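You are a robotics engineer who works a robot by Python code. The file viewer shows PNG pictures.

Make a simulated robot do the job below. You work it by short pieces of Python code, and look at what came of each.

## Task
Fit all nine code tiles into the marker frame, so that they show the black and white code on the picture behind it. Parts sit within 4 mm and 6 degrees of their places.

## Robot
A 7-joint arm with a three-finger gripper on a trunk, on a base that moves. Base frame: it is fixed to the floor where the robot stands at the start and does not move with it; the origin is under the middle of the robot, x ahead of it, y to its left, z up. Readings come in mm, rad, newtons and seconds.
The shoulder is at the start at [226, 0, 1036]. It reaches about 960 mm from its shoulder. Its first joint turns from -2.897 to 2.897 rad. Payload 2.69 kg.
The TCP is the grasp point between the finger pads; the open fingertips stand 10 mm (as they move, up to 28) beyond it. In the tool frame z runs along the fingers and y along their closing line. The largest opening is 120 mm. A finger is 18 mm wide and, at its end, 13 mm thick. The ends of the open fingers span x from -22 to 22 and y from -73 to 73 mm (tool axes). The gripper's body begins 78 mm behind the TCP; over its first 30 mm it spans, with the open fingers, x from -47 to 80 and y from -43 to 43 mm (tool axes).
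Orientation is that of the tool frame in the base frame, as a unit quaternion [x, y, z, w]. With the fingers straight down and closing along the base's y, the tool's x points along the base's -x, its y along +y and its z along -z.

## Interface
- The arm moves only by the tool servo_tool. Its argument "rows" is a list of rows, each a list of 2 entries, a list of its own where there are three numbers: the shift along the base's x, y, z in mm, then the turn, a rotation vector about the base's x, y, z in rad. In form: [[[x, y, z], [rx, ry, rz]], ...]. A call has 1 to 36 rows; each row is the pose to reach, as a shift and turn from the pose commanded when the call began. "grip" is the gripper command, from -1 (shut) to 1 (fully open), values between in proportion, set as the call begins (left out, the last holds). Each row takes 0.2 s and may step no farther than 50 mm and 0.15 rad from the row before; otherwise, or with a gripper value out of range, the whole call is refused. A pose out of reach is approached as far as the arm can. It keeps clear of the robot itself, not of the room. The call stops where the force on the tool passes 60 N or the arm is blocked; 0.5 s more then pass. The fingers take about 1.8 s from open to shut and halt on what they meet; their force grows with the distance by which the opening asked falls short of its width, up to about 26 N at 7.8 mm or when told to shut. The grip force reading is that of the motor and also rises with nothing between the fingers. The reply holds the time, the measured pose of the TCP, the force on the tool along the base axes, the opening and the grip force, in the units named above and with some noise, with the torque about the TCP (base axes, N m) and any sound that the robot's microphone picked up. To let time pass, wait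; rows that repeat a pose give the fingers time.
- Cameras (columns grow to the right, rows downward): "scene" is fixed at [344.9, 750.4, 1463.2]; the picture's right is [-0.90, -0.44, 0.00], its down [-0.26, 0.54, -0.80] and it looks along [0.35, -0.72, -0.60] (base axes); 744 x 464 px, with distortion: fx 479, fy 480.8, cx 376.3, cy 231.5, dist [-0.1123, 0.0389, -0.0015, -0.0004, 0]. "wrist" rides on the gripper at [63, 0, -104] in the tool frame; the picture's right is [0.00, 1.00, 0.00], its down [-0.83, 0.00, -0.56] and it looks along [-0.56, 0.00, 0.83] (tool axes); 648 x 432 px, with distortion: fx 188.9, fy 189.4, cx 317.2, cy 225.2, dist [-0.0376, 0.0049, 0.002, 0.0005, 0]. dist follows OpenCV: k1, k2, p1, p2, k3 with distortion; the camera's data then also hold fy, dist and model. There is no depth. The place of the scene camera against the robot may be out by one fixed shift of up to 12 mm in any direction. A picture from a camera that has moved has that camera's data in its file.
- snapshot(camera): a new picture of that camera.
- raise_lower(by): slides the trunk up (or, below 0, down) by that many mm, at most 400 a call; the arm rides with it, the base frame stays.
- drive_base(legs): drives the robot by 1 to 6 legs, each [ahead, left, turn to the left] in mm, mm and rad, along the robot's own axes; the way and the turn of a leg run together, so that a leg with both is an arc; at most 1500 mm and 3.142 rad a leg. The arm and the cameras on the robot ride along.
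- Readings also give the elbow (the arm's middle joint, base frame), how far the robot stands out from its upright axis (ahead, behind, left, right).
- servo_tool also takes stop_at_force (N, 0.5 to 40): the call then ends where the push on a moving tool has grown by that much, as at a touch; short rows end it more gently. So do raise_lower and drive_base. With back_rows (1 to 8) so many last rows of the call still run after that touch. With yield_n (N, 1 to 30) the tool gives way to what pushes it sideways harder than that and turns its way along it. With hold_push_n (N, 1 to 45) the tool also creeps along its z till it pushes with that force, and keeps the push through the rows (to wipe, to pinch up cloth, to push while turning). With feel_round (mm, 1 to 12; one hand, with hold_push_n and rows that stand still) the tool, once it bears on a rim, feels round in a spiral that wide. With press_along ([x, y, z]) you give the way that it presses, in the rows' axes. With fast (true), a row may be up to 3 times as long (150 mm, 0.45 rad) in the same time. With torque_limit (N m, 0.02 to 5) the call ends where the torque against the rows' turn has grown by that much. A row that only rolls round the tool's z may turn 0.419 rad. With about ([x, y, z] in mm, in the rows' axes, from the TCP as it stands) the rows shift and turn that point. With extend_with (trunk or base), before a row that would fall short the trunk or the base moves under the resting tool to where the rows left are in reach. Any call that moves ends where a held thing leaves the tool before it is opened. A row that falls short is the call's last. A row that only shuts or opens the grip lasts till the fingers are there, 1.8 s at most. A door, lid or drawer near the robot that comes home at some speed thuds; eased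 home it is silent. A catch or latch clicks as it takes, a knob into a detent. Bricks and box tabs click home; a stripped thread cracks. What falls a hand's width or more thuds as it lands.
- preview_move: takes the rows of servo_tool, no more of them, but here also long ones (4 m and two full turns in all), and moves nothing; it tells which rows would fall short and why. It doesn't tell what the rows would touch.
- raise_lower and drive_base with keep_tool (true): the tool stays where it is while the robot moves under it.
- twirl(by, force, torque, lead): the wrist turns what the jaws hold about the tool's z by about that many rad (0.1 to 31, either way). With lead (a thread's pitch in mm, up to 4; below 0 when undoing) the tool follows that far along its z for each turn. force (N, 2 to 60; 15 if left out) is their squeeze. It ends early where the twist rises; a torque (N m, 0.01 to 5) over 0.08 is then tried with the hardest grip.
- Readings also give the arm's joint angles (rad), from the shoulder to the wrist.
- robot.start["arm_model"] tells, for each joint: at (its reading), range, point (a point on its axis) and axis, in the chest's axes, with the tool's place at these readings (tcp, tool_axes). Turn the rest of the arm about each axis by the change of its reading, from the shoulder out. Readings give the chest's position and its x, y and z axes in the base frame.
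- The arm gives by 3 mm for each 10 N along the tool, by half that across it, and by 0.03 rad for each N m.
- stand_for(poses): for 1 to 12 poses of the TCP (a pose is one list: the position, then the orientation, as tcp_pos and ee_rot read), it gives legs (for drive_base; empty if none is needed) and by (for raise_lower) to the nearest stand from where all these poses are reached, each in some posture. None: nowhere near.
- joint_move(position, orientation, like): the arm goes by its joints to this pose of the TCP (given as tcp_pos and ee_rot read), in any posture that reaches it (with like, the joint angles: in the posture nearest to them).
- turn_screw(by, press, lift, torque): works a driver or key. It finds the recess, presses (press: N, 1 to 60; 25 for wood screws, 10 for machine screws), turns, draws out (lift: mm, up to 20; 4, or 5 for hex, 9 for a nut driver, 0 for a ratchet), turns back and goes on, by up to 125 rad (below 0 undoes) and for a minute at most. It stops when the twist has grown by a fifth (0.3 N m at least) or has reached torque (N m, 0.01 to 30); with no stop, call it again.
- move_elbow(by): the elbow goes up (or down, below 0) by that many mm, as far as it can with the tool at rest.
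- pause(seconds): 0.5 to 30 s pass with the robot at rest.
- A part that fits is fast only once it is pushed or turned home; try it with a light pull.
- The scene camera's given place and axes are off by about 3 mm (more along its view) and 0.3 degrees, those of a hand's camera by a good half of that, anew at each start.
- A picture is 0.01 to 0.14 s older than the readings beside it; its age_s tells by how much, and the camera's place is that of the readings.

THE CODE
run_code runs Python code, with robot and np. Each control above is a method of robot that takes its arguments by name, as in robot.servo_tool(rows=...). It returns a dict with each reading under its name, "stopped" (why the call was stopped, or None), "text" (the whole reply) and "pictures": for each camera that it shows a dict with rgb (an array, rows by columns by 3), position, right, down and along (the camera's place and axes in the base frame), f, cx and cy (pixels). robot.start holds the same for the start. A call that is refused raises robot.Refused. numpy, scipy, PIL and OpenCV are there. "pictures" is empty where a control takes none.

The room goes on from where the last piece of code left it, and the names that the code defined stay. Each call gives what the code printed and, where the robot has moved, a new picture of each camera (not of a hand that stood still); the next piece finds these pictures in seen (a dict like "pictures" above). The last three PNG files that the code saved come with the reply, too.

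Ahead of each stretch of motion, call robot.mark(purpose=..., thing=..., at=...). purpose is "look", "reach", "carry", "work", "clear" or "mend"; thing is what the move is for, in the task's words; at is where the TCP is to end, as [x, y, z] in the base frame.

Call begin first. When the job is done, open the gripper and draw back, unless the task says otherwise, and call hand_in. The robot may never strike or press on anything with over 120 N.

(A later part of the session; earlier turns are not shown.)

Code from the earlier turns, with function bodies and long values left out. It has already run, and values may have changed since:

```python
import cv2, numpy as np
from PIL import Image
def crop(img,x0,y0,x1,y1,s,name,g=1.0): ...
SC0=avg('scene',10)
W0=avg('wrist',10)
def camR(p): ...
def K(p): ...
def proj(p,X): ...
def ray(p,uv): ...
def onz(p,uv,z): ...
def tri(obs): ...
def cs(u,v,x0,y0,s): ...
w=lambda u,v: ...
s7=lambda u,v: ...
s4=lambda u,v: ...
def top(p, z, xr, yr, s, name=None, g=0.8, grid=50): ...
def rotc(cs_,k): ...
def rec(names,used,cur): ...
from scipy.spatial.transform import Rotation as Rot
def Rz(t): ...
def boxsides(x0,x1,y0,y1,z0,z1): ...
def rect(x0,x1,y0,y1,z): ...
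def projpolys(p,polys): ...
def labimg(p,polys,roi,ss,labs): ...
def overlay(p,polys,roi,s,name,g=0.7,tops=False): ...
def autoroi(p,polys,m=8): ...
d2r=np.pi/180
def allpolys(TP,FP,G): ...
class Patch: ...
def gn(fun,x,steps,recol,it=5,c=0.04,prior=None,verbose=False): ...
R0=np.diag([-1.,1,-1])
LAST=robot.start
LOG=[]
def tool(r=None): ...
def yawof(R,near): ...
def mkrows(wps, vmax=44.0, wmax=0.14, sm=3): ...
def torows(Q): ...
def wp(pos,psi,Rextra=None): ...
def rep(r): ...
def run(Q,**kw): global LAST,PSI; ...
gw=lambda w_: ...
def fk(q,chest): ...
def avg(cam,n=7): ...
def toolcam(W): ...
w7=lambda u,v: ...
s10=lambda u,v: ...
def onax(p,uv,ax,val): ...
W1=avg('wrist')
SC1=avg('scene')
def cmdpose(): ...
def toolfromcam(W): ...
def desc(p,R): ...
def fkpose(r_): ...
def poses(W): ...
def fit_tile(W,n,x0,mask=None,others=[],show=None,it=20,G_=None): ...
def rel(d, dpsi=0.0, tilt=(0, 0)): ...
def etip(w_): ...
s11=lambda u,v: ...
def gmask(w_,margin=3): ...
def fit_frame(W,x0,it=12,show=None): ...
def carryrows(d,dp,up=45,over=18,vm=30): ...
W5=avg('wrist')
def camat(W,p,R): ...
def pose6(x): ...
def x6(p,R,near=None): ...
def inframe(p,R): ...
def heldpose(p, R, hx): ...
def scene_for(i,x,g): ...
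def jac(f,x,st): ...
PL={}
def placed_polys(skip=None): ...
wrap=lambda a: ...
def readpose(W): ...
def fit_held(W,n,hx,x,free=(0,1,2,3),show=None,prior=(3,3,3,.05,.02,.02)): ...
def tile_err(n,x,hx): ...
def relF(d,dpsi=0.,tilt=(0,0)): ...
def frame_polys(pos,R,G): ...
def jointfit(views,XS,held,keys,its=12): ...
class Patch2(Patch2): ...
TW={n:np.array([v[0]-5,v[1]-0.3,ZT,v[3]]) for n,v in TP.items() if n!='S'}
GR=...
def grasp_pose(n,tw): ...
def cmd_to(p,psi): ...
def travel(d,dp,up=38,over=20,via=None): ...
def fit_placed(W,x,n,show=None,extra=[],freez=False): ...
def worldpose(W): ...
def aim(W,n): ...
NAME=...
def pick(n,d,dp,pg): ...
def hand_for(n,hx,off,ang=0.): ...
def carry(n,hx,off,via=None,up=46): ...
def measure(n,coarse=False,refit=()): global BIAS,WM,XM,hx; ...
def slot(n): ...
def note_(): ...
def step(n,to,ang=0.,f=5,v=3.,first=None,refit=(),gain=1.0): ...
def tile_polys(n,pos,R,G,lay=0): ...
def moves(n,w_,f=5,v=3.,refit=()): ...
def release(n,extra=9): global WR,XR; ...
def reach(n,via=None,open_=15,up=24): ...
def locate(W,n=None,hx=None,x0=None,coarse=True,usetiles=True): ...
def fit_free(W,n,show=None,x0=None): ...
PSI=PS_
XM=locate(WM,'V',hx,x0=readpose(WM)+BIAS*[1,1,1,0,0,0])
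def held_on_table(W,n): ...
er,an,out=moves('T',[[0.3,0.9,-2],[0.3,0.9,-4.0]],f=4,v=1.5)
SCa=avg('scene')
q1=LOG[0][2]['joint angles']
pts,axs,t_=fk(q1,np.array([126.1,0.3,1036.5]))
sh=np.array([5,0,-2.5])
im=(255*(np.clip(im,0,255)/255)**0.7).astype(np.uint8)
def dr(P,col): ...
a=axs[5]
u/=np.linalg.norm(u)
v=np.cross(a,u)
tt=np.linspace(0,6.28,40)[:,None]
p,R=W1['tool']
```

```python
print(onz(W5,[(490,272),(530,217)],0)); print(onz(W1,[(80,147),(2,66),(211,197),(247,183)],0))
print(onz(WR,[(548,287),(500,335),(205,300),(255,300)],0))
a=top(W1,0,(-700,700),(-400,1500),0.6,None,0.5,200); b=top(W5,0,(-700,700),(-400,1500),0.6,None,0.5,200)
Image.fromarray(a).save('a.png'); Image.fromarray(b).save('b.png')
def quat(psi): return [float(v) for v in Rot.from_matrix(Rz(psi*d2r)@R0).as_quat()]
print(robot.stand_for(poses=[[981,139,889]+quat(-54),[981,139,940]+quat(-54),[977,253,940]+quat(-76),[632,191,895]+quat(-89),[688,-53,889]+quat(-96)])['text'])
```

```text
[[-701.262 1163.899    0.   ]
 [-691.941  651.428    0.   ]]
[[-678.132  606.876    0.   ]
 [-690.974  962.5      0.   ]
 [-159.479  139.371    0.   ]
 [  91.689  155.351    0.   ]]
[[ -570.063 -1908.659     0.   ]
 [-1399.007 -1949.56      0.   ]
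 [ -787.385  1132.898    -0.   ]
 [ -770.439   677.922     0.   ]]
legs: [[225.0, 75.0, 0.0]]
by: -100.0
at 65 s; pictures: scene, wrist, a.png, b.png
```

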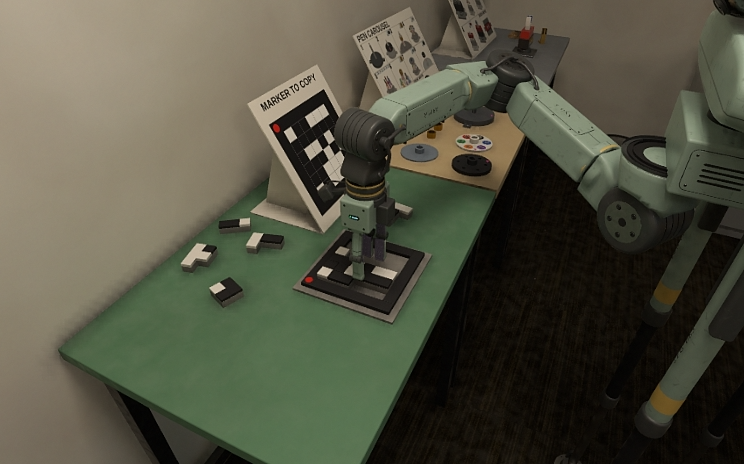

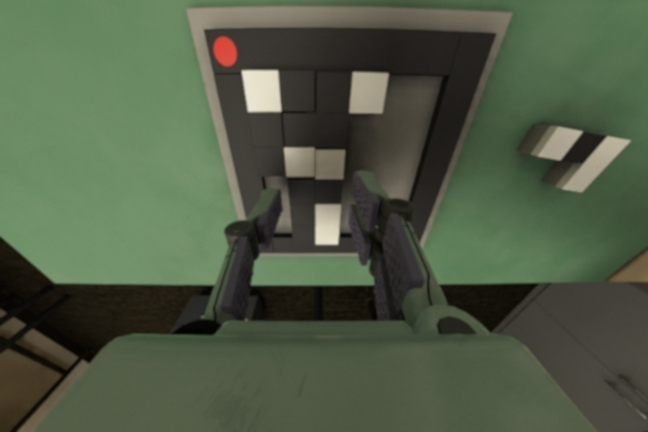

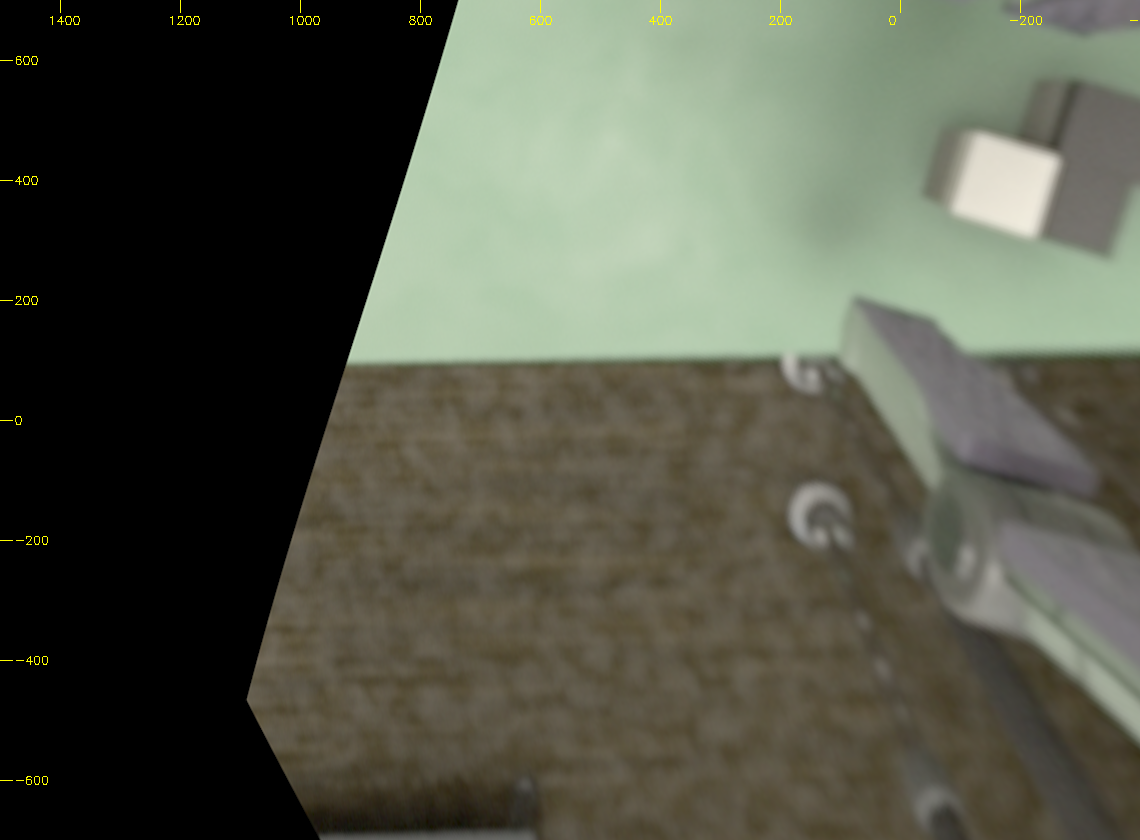

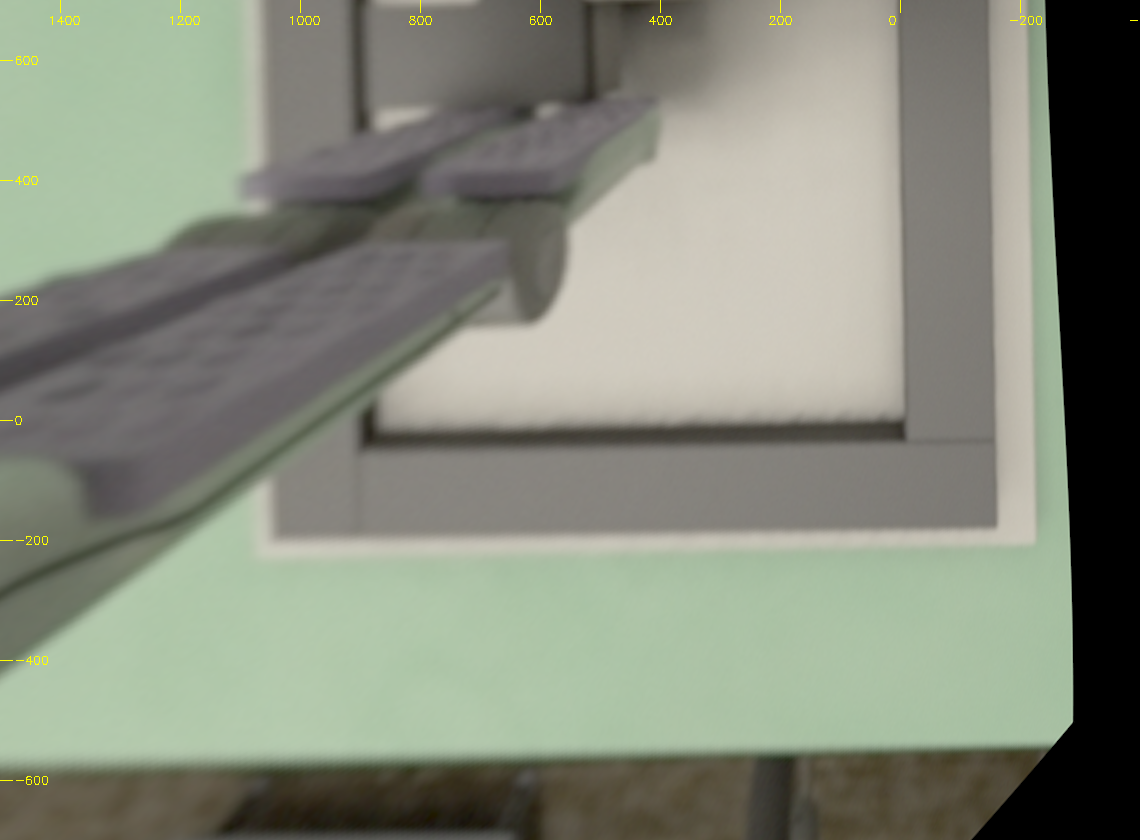

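```python
for z in (889,945):
    ds=[560,600,620,640,655,670,685,700]
    Q=np.array([wp([226+d_*np.cos(0.3),d_*np.sin(0.3),z],-60*d2r) for d_ in ds]); print(z,robot.preview_move(rows=torows(Q))['text'])
    ds=[400,340,320,300,285,270,255]
    Q=np.array([wp([226+d_,0,z],-70*d2r) for d_ in ds]); print(z,robot.preview_move(rows=torows(Q))['text'])
```

```text
889 every row is in reach
889 every row is in reach
945 every row is in reach
945 every row is in reach
at 65 s; pictures: scene, wrist
```

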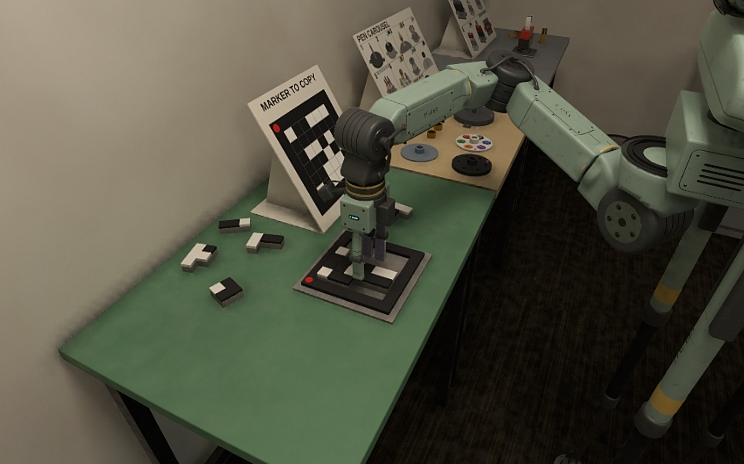

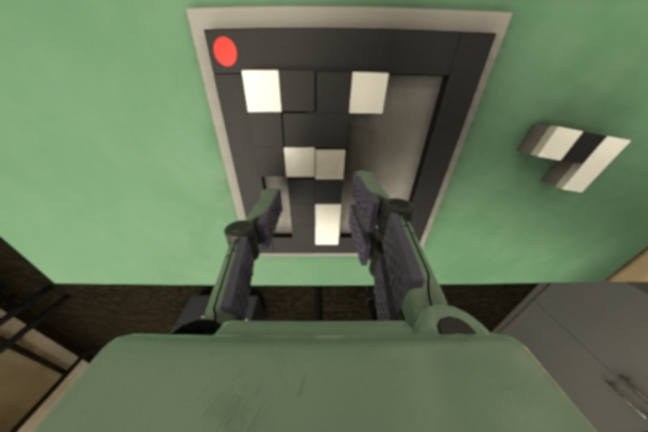

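```python
PL['T'][:2]=slot('T')[0][:2]+[-0.85,0.78]; PL['V'][:2]=slot('V')[0][:2]+[-1.25,0.58]; PL['S'][:2]=slot('S')[0][:2]+[0.22,0.05]; PL['U'][3]-=0.2*d2r
th=-0.3; V_=np.array([[np.sin(th),-(1-np.cos(th))],[1-np.cos(th),np.sin(th)]])/th; leg=np.linalg.solve(V_,[114,355]); print(leg)
GR['O']=(-270,(1.5,4.1),43.2,9,-110)
pO,psiO=grasp_pose('O',TW['O']); pr=Rz(-th)@(pO-[114,357,0]); pr[2]=960; print(pO,pr)
robot.mark(purpose='reach',thing=NAME['O'],at=[float(v) for v in pO])
d,dp=cmd_to(pr,psiO-th)
r=run(mkrows([rel([0,0,20],dp*0.05),rel(d,dp)],vmax=[14,30]),grip=gw(58))
before=tool(); cb=cmdpose()
r=robot.drive_base(legs=[[float(leg[0]),float(leg[1]),th]]); LAST=r; PSI=yawof(tool()[1],PSI+th); print(r['text'])
```

```text
[ 59.894 369.433]
[867.606 319.374 888.523] [731.066 186.76  960.   ]
t 68.3 stop None tcp [730.5 186.1 960.6] psi -91.62 tilt [0.   0.16] F [-0.5, 0.9, 0.1] T [-0.01, -0.04, -0.03] w 57.5 gf 0.0 q [0.452, 1.796, -1.388, 1.562, -1.342, 1.752, -0.391] elb [556.0, -125.2, 1122.1]
t: 71.8
tcp_pos: [865.2, 318.9, 960.2]
ee_rot: [0.813, 0.582, 0.0, -0.001]
contact_force: [0.3, -0.1, 0.0]
ft_torque: [0.02, -0.03, -0.02]
gripper_width: 57.5
grasp_force: 0.0
joint angles: [0.452, 1.796, -1.388, 1.562, -1.344, 1.752, -0.387]
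elbow: [605.8, 73.6, 1121.8]
trunk travel left (down, up): [-614.0, 0.0]
robot x, y, heading: [110.4, 356.6, -0.293]
stands out: [780.0, 306.0, 306.0, 306.0]
chest position: [232.3, 317.5, 1035.9]
chest axes: [[0.9561, -0.2931, -0.0001], [0.2931, 0.9561, 0.0003], [0.0, -0.0003, 1.0]]
at 72 s; pictures: scene, wrist
```

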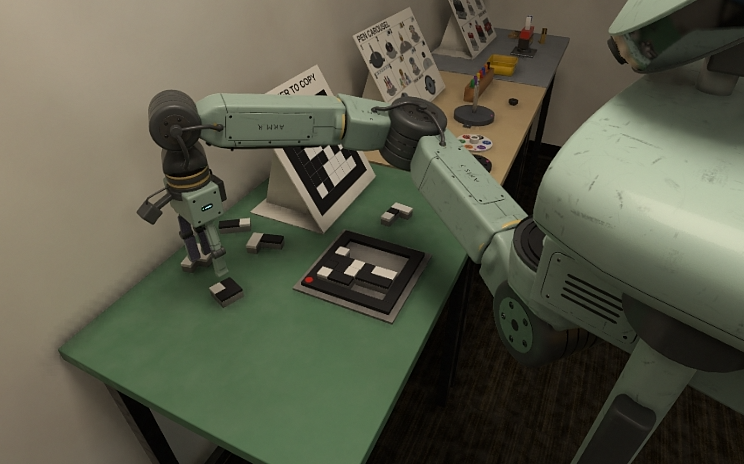

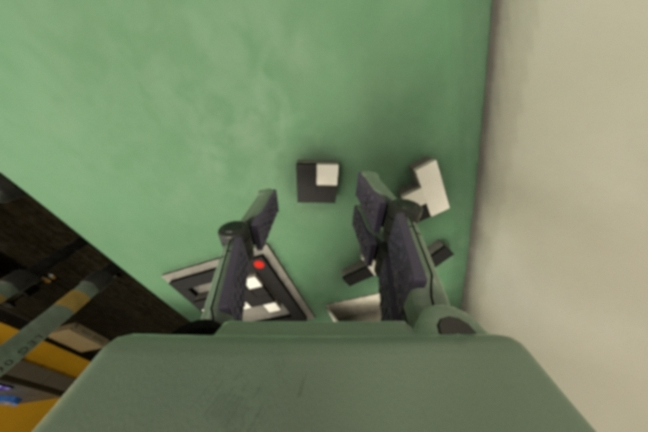

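```python
LOG.append((np.array([np.r_[tool()[0]-before[0],0,0,np.arctan2(-0.2931,0.9561)]]),{}, {k:v for k,v in r.items() if k!='pictures'}))
GR['O']=(-270,(1.5,4.02),43.2,9,-110)
WA=avg('wrist'); poses(WA); d,dp,e,pg=aim(WA,'O'); xP,_=fit_free(WA,'P')
robot.mark(purpose='reach',thing=NAME['O'],at=[float(v) for v in pg])
r=run(mkrows([rel([d[0],d[1],-25],dp),rel(d+[0,0,20],dp)],vmax=16,sm=2))
WA=avg('wrist'); WB=avg('wrist'); print(np.abs(WA['rgb']-WB['rgb']).max()); d,dp,e,pg=aim(WB,'O')
```

```text
cmd [ 864.54  318.7   960.6  -108.97    0.      0.  ] 
read [ 865.2   318.9   960.2  -108.8     0.09    0.07] 
cam [ 865.88  317.87  959.92 -108.65    0.01    0.08] 
fk [ 864.91  318.6   959.48 -108.91   -0.05    0.02]
O at [861.8 307.6 870.7] z fit 870.8 deg -19.7 moved [-0.2  0.2] -0.3 rms 0.007
move [ -0.02  -1.11 -71.27] -0.65
P at [975.2 254.  870.6] z fit 870.6 deg 13.8 moved [-2.2  1.2] -0.4 rms 0.0065
t 73.2 stop None tcp [864.1 316.6 909.7] psi -109.28 tilt [0. 0.] F [-0.1, -0.6, -0.7] T [-0.01, -0.03, 0.04] w 57.5 gf 0.0 q [0.473, 1.733, -1.449, 1.618, -1.401, 1.684, -0.367] elb [602.9, 67.9, 1098.8]
6.0
O at [861.  307.4 870.7] z fit 870.9 deg -19.37 moved [-0.8 -0.2] 0.3 rms 0.0067
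move [  0.56   0.97 -21.07] 0.14
at 73 s; pictures: scene, wrist, a.png
```

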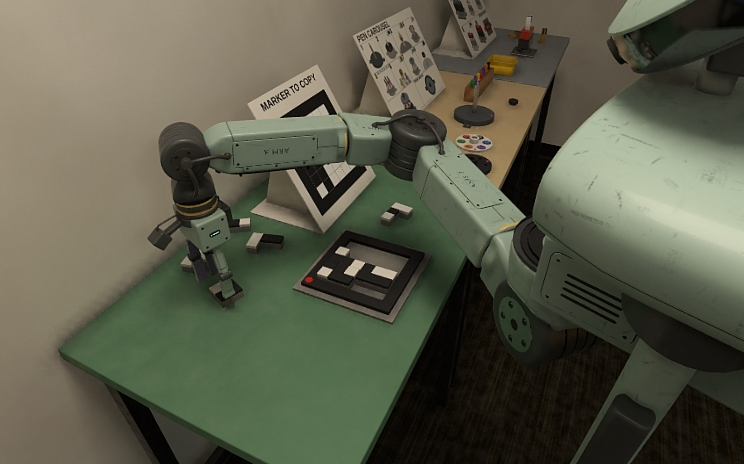

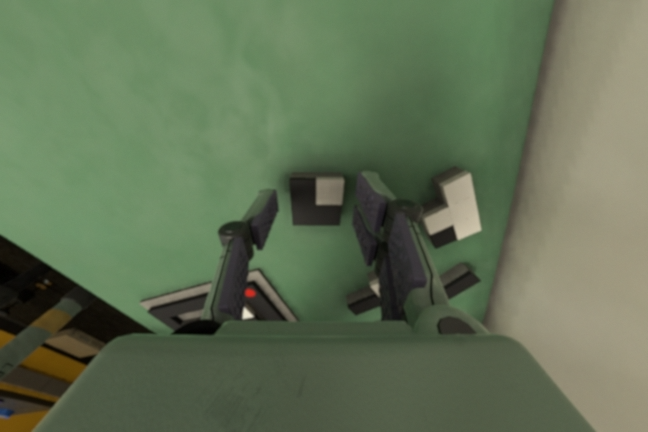

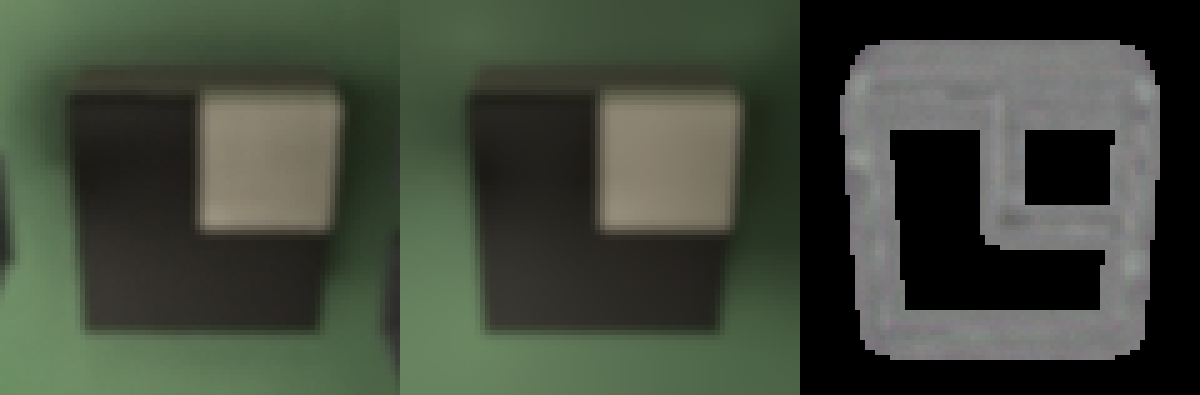

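```python
TW['P']=xP
WG,hx=pick('O',d,dp,pg)
assert abs(LAST['gripper_width']-43.2)<1.5 and LAST['grasp_force']>12 and abs(hx[0]+11.4)<2
r=carry('O',hx,[-1.3,-1.5,24])
er,an,out=measure('O',True,['S','T']); note_(); fit_held(WM,'O',hx,XM,free=range(6))
```

```text
t 74.7 stop None tcp [865.1 318.9 888.4] psi -109.28 tilt [0.09 0.07] F [0.1, 0.3, 0.3] T [0.02, -0.02, 0.0] w 57.5 gf 0.1 q [0.471, 1.707, -1.478, 1.632, -1.428, 1.655, -0.36] elb [609.5, 64.9, 1084.4]
t 75.7 stop None tcp [865.1 318.8 888.4] psi -109.28 tilt [0.09 0.07] F [0.6, -0.4, 0.4] T [0.02, -0.01, -0.01] w 43.2 gf 20.6 q [0.471, 1.707, -1.478, 1.632, -1.428, 1.655, -0.36] elb [605.5, 63.4, 1089.4]
O at [861.1 307.3 871.2] z fit 871.8 deg -19.12 moved [ 0.1 -0. ] 0.3 rms 0.0068
held [-12.93  -1.17  17.15  90.07   0.    -0.05] depth 9.6
26 every row is in reach
t 81.4 stop None tcp [685.  101.9 915.9] psi -269.19 tilt [0.08 0.08] F [-0.3, 0.2, -0.5] T [-0.02, -0.01, 0.01] w 43.2 gf 21.1 q [1.288, 1.892, -1.424, 2.098, -1.218, 1.532, 2.086] elb [356.4, -52.7, 1155.7]
hand in frame [  18.7   -36.48   53.18    0.45    0.01 -270.27] vs read [-1.01 -1.1   1.17  0.34 -0.08 -0.1 ] rms 0.0165
held [-12.9   -1.12  17.1   89.82   0.    -0.05] rms 0.0093
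placed S [-0.79  0.   -0.  ] -0.57 rms 0.0118
placed T [-1.08  0.84  0.  ] -0.33 rms 0.0129
O offset from nominal [-2.13 -1.45 24.58] deg -0.43 lean [ 0.01 -0.5 ] want (0.3, -0.5)
held [-13.07  -1.13  17.36  89.57   0.64  -0.42] rms 0.0092
at 81 s; pictures: scene, wrist, a.png, b.png
```

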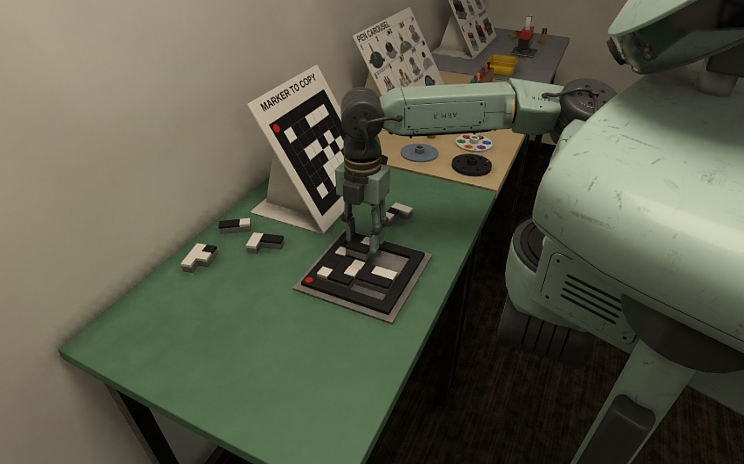

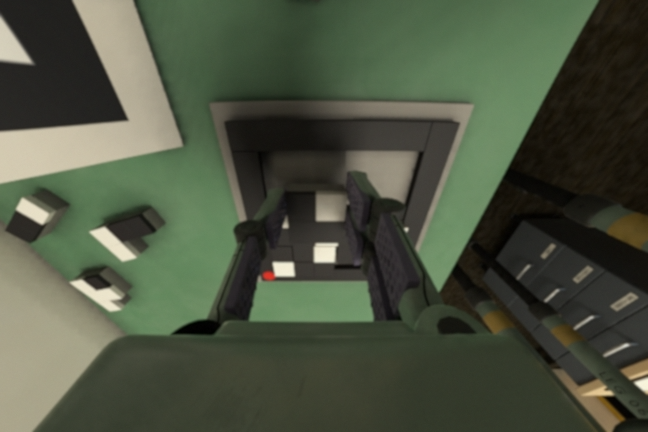

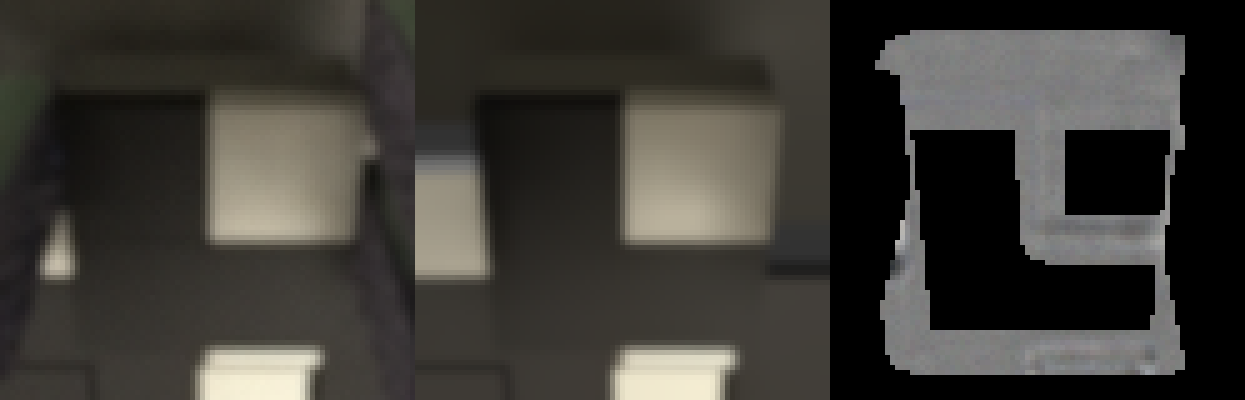

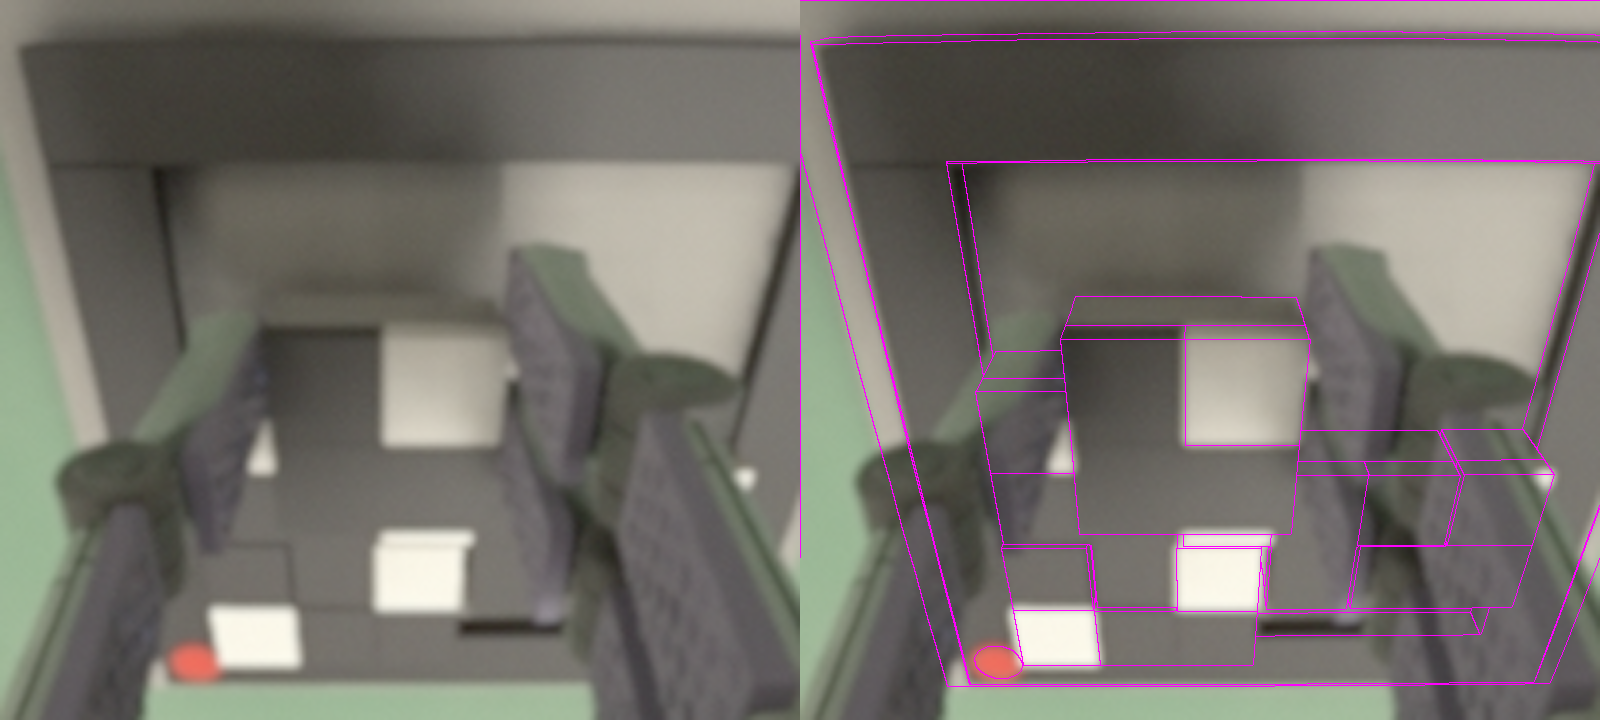

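```python
er,an,out=moves('O',[[1.3,0.6,-7,0.3],[2.3,1.2,-21,0.3]],f=4,v=4)
```

```text
t 83.1 stop None tcp [688.1 103.7 897.5] psi -268.7 tilt [0.08 0.08] F [-0.5, 0.0, -0.1] T [0.01, 0.0, 0.01] w 43.2 gf 21.1 q [1.272, 1.871, -1.47, 2.108, -1.258, 1.501, 2.091] elb [363.3, -54.1, 1144.6]
hand in frame [  22.27  -35.78   32.5     0.38    0.13 -269.58] vs read [-0.64 -2.31 -0.61  0.25  0.08  0.11] rms 0.0147
held [-12.84  -1.18  17.04  89.57   0.    -0.05] rms 0.0083
O offset from nominal [ 1.31 -0.82  3.94] deg 0.0 lean [ 0.13 -0.43] want (0.3, -0.5)
at 83 s; pictures: scene, wrist, a.png, b.png
```

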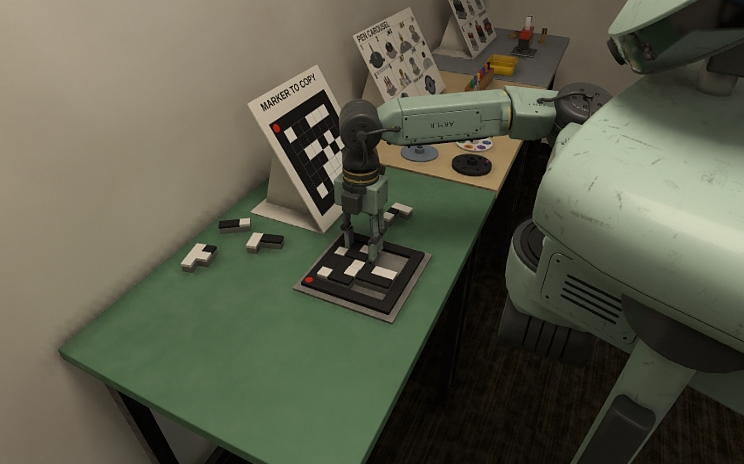

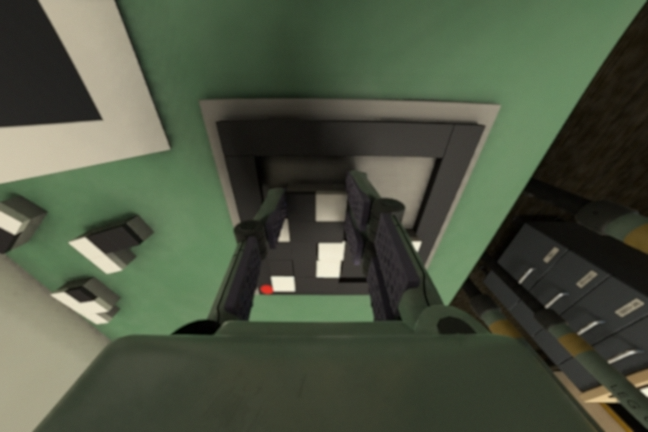

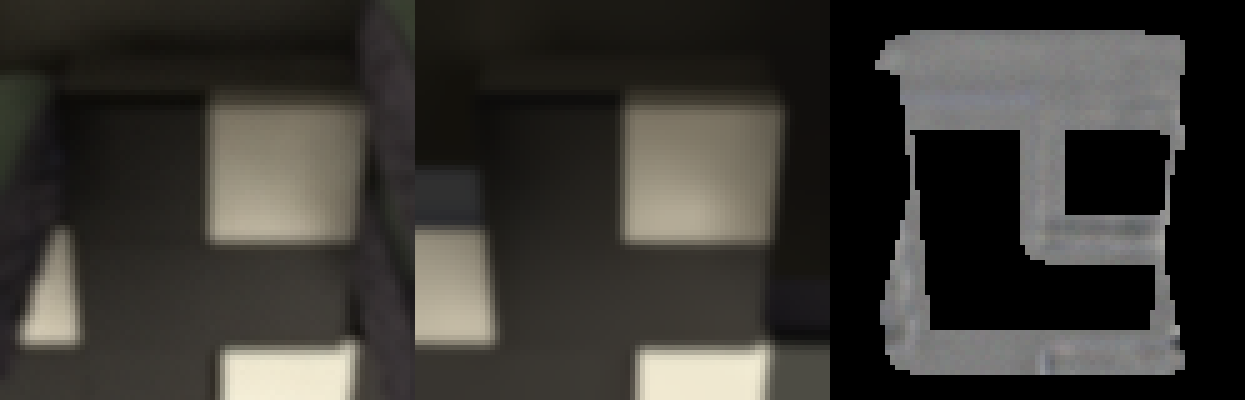

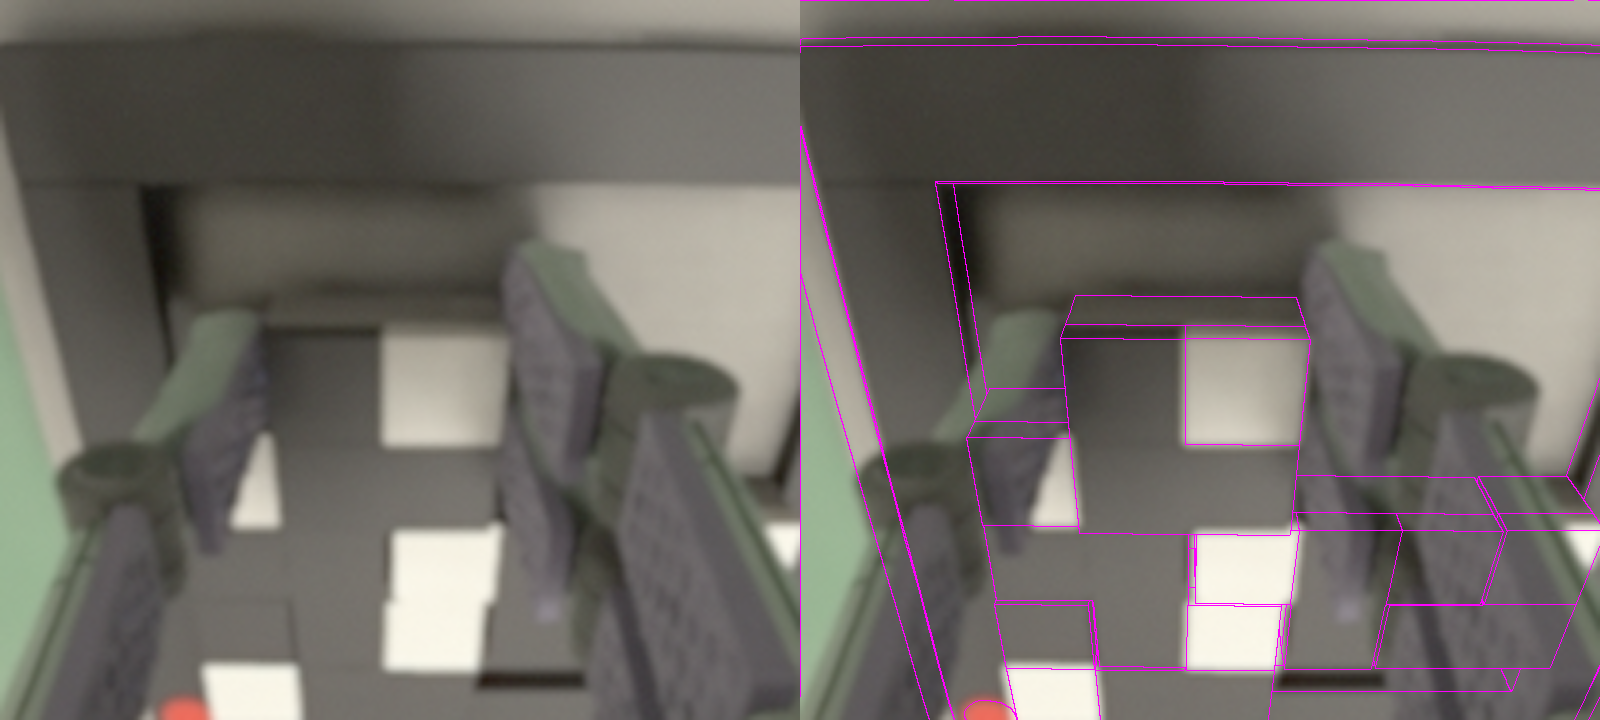

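```python
er,an,out=moves('O',[[-0.8,0.8,-2],[-0.8,0.8,-4.2]],f=4,v=1.5)
if er[2]<1.4 and -0.5<er[1]<0.8 and -0.3<er[0]<1.1:
    print(release('O'))
    for m in 'UST': fit_placed(WR,XR,m)
```

```text
t 84.6 stop stopped in row 4: the force on the tool changed by as much as was asked; the commanded pose now lies on the row's line, as far along as the tool got tcp [688.1 104.3 894.3] psi -268.7 tilt [0.08 0.08] F [-0.2, -0.7, -0.1] T [-0.06, 0.01, -0.04] w 43.2 gf 20.9 q [1.272, 1.869, -1.475, 2.114, -1.264, 1.496, 2.096] elb [366.9, -57.3, 1146.9]
hand in frame [  21.9   -34.16   29.48    0.21    0.22 -269.57] vs read [-0.63 -1.4  -1.15  0.12  0.13  0.1 ] rms 0.0141
held [-12.71  -1.26  16.95  89.23   0.    -0.05] rms 0.0139
O offset from nominal [1.   0.63 0.98] deg -0.33 lean [ 0.22 -0.26] want (0.3, -0.5)
O offset from nominal [1.   0.63 0.98] deg -0.33 lean [ 0.22 -0.26] want (0.3, -0.5)
t 86.7 stop None tcp [688.2 102.5 911.7] psi -268.7 tilt [0.08 0.08] F [0.2, 0.0, 0.3] T [0.01, 0.01, 0.01] w 52.1 gf 0.0 q [1.276, 1.89, -1.44, 2.096, -1.229, 1.52, 2.084] elb [361.4, -51.9, 1151.3]
hand in frame [  22.14  -35.55   47.02    0.47    0.23 -269.58] vs read [-0.82 -1.46 -0.62  0.34  0.18  0.1 ] rms 0.0142
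placed O [0.77 0.98 0.  ] 0.32 rms 0.0156
placed O [0.84 0.55 0.87] 0.16 rms 0.0157
True
placed U [0.98 0.76 0.  ] -0.12 rms 0.0119
placed S [ 0.46  0.67 -0.  ] 0.48 rms 0.0112
placed T [-0.73  0.59  0.  ] 0.3 rms 0.0191
at 87 s; pictures: scene, wrist, a.png, b.png
```

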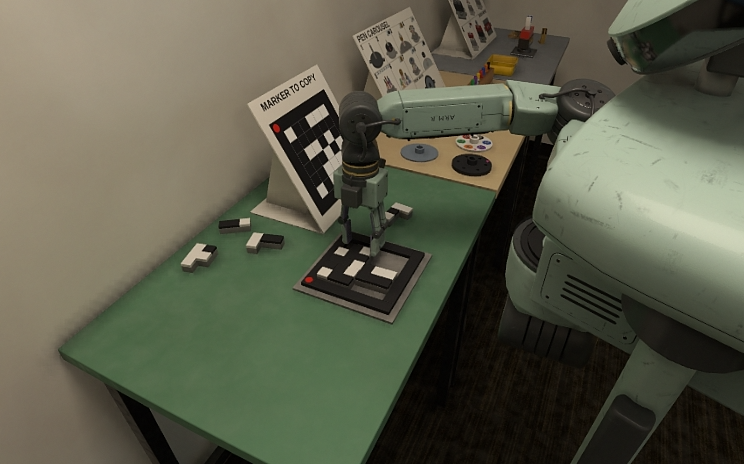

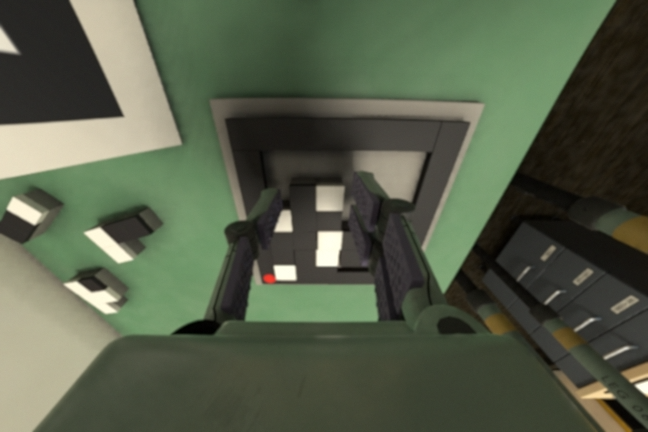

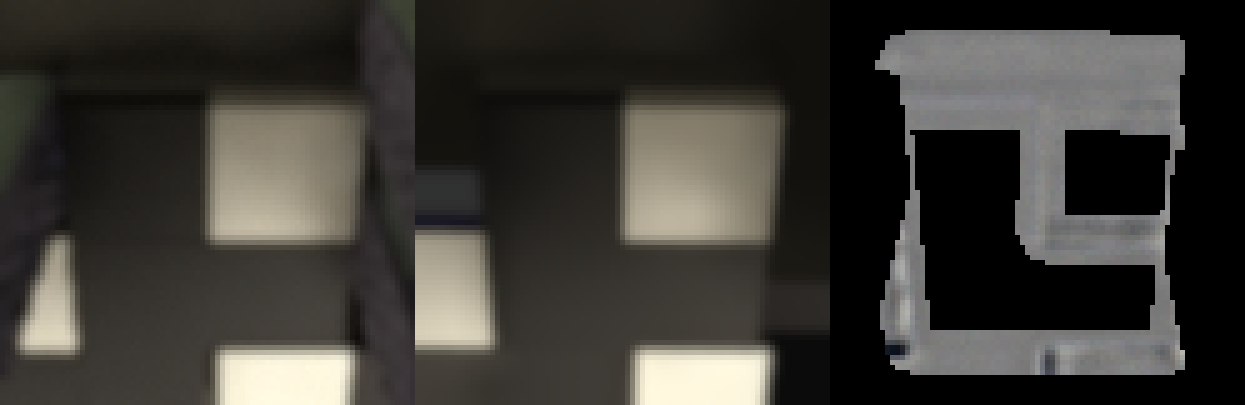

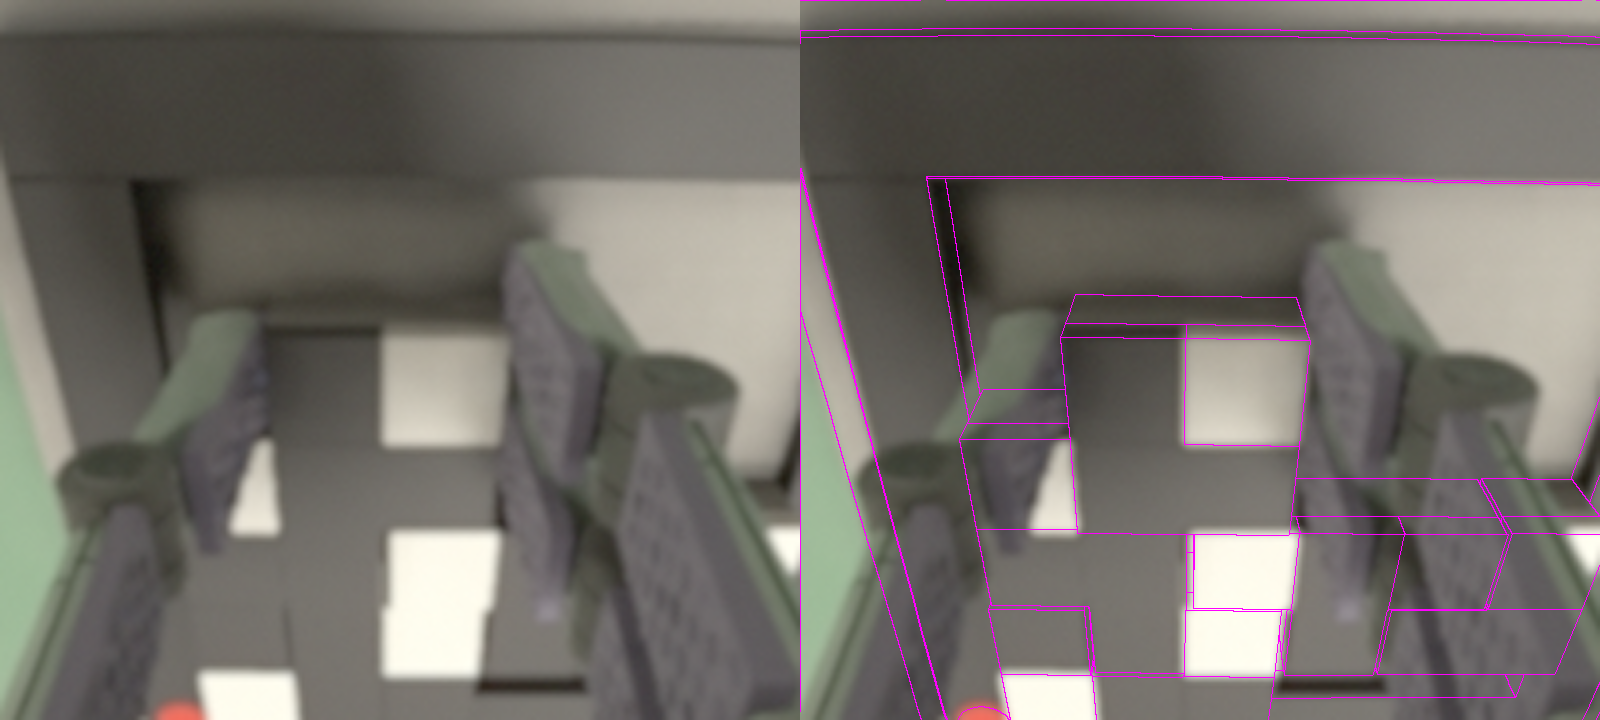

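```python
PL['O'][:2]=slot('O')[0][:2]+[0.8,0.8]; PL['S']=np.r_[slot('S')[0]+[0.5,0.6,0],slot('S')[1]+0.3*d2r]
GR['J']=(-90,(1,5.0),65.2,8.5,-74)
from scipy.spatial import cKDTree
ss_,tt_=np.meshgrid(np.linspace(0,1,110),np.linspace(0,1,60))
PIC=np.stack([799+ss_*152+tt_*5,71+ss_*3-tt_*265,851+ss_*268],-1).reshape(-1,3)
PIC=np.vstack([PIC,np.stack([799+ss_*190+tt_*5,71+ss_*4-tt_*265,853+0*ss_],-1).reshape(-1,3)]); TREE=cKDTree(PIC)
def clearance(Q,w_):
    pc,Rc=cmdpose(); sh=np.array(LAST['chest position'])+100*np.array(LAST['chest axes'][0]); res=[]
    H=[(x,y,z) for x in np.linspace(-28,28,5) for y in np.linspace(-43,43,7) for z in (-78,-105,-135)]+[(-47,y,z) for y in (-20,0,20) for z in (-85,-135)]+[(x,y,z) for x in (50,65,85) for y in (-15,15) for z in (-95,-135)]
    H+=[(x,s_*y,z) for x in (-24,0,24) for s_ in (-1,1) for y,z in ((w_/2+13,27),(w_/2+20,-30))]; H=np.array(H,float)
    for row in torows(Q):
        p=pc+row[0]; R=Rot.from_rotvec(row[1]).as_matrix()@Rc; wr=p+R@[0,0,-235]; v=wr-sh; L=np.linalg.norm(v); n=np.cross(v,[0,0,1]); n/=np.linalg.norm(n)
        el=sh+v/2+n*np.sqrt(max(361.7**2-L*L/4,0)); t=np.linspace(0,1,40)[:,None]
        res.append((TREE.query(p+H@R.T)[0].min(),TREE.query(wr+t*(R@[0,0,100]))[0].min()-48,TREE.query(wr+t*(el-wr))[0].min()-42))
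    return np.min(res,0).round(0)
p,psi=grasp_pose('J',TW['J']); d,dp=cmd_to(p+[0,0,22],psi); via=[rel([d[0]*0.5,d[1]*0.5+25,24],dp*0.58)]
print(clearance(travel(d,dp,up=24,via=via),80),clearance(np.array([rel(d-[0,0,22],dp)]),80))
assert clearance(travel(d,dp,up=24,via=via),80).min()>15
WA=reach('J',via=via); d,dp,e,pg=aim(WA,'J'); xI,_=fit_free(WA,'I','b.png')
```

```text
[24. 30. 60.] [28. 29. 53.]
30 every row is in reach
t 93.0 stop None tcp [886.4 149.3 910.4] psi -73.01 tilt [0.04 0.25] F [0.6, -0.1, -0.2] T [0.0, -0.01, -0.02] w 79.8 gf 0.0 q [0.679, 1.7, -1.431, 1.447, -1.456, 1.728, -1.379] elb [556.6, 12.3, 1086.0]
still? 15.0
J at [887.2 158.3 870.8] z fit 871.0 deg 16.67 moved [-2.3  1.7] 0.3 rms 0.0073
move [ -2.18   2.02 -22.98] -0.11
I at [975.9 150.4 869.8] z fit 856.2 deg 23.94 moved [-5.  12.4] -11.8 rms 0.0046
at 93 s; pictures: scene, wrist, a.png, b.png
```

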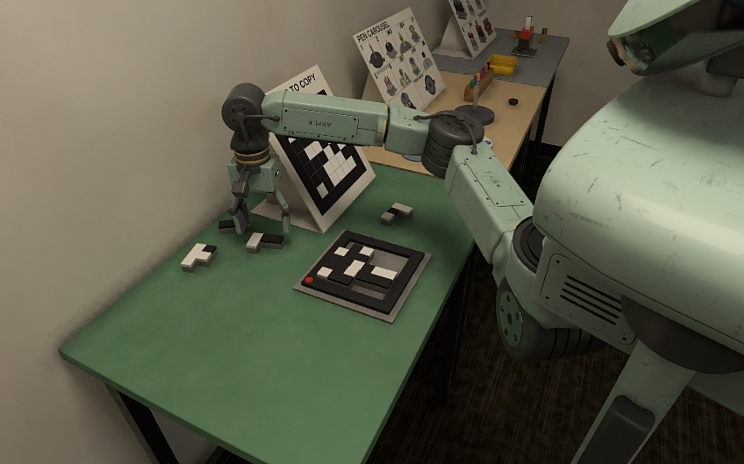

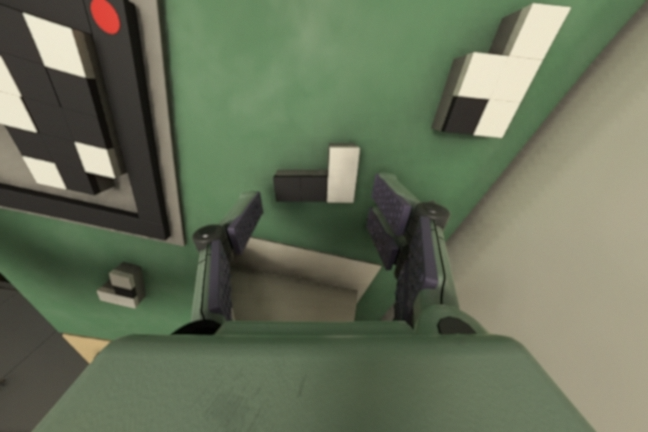

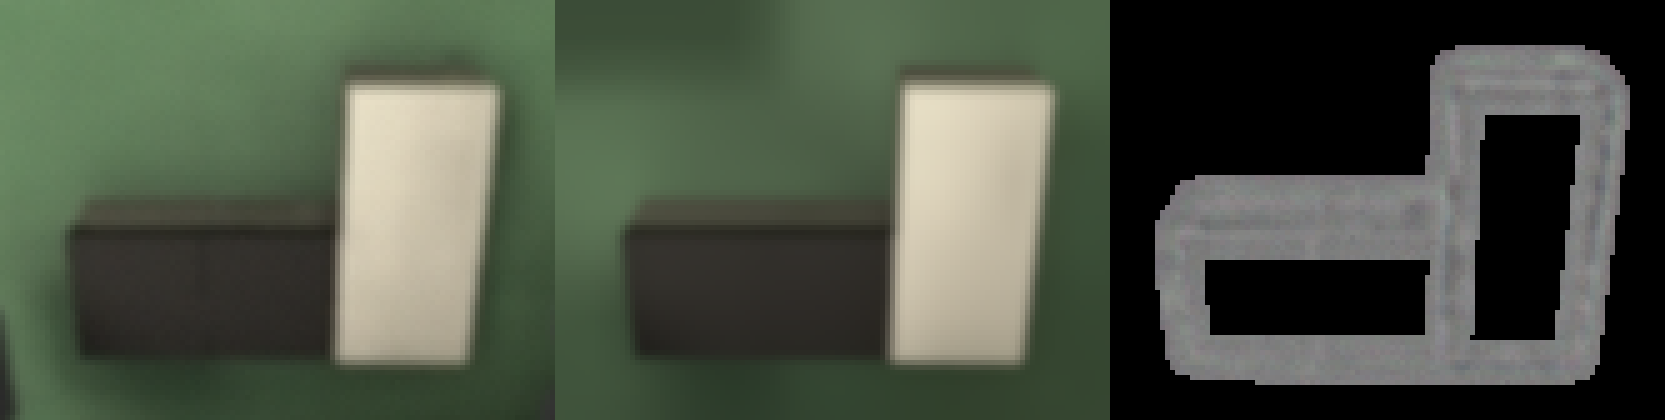

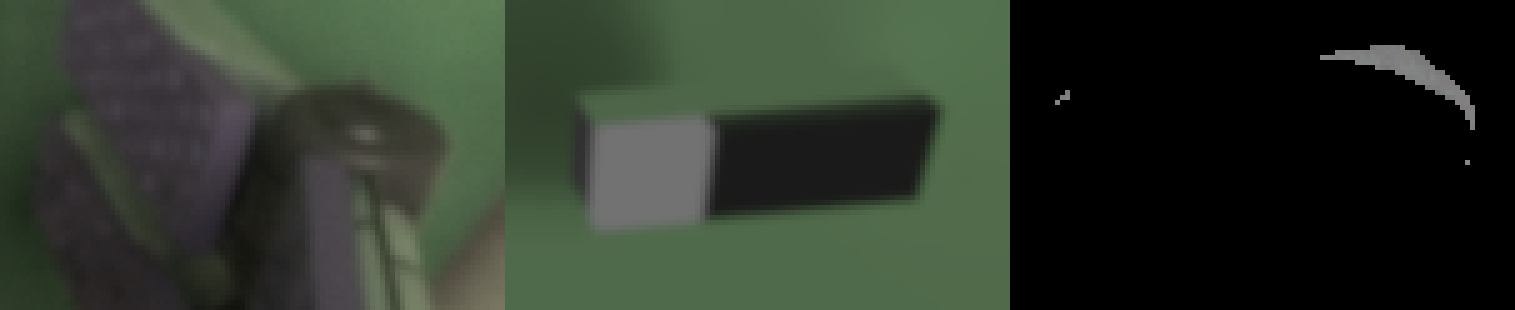

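```python
TW['P'],_=fit_free(WA,'P'); TW['I'][:2]+=[-2.2,1.7]
WG,hx=pick('J',d,dp,pg)
assert abs(LAST['gripper_width']-65.2)<1.5 and LAST['grasp_force']>12 and abs(hx[0]-5.5)<2.2
r=carry('J',hx,[1.5,-1.3,24])
er,an,out=measure('J',True,['S','O']); note_(); fit_held(WM,'J',hx,XM,free=range(6))
```

```text
P at [974.6 253.9 870.8] z fit 870.9 deg 13.81 moved [-0.6 -0.2] 0.0 rms 0.0073
t 94.7 stop None tcp [884.3 152.6 887.8] psi -73.01 tilt [-0.12  0.23] F [-0.4, -0.9, 0.0] T [0.01, -0.01, 0.02] w 79.8 gf 0.2 q [0.684, 1.672, -1.456, 1.475, -1.478, 1.696, -1.363] elb [553.9, 11.4, 1075.2]
t 95.8 stop None tcp [884.1 152.9 887.8] psi -73.01 tilt [-0.12  0.23] F [0.2, -0.5, 0.5] T [-0.05, 0.03, -0.01] w 65.3 gf 25.7 q [0.684, 1.672, -1.456, 1.475, -1.478, 1.696, -1.361] elb [553.9, 11.4, 1075.2]
J at [888.1 158.4 871.1] z fit 871.7 deg 17.29 moved [0.9 0. ] 0.6 rms 0.0077
held [ 3.93  4.35 17.03 90.23  0.    0.03] depth 7.8
11 every row is in reach
t 98.4 stop None tcp [701.8  81.7 919.2] psi -88.7 tilt [0.16 0.16] F [0.0, 0.3, -0.6] T [0.0, 0.01, -0.03] w 65.3 gf 25.5 q [1.241, 1.742, -1.354, 2.016, -1.318, 1.688, -1.079] elb [373.5, -65.4, 1105.1]
hand in frame [ 36.4  -57.49  55.18   0.31  -0.03 -89.85] vs read [ 0.62 -1.9  -0.26  0.15 -0.16 -0.12] rms 0.0201
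held [ 3.98  4.35 16.93 90.12  0.    0.03] rms 0.0092
placed S [0.88 0.91 0.  ] -0.02 rms 0.0144
placed O [0.66 1.18 0.  ] 0.22 rms 0.0165
J offset from nominal [ 2.26 -3.91 26.67] deg 0.27 lean [-0.03 -0.34] want (1, -1)
held [ 4.1   4.34 16.69 89.96  0.03 -0.25] rms 0.0087
at 98 s; pictures: scene, wrist, a.png, b.png
```

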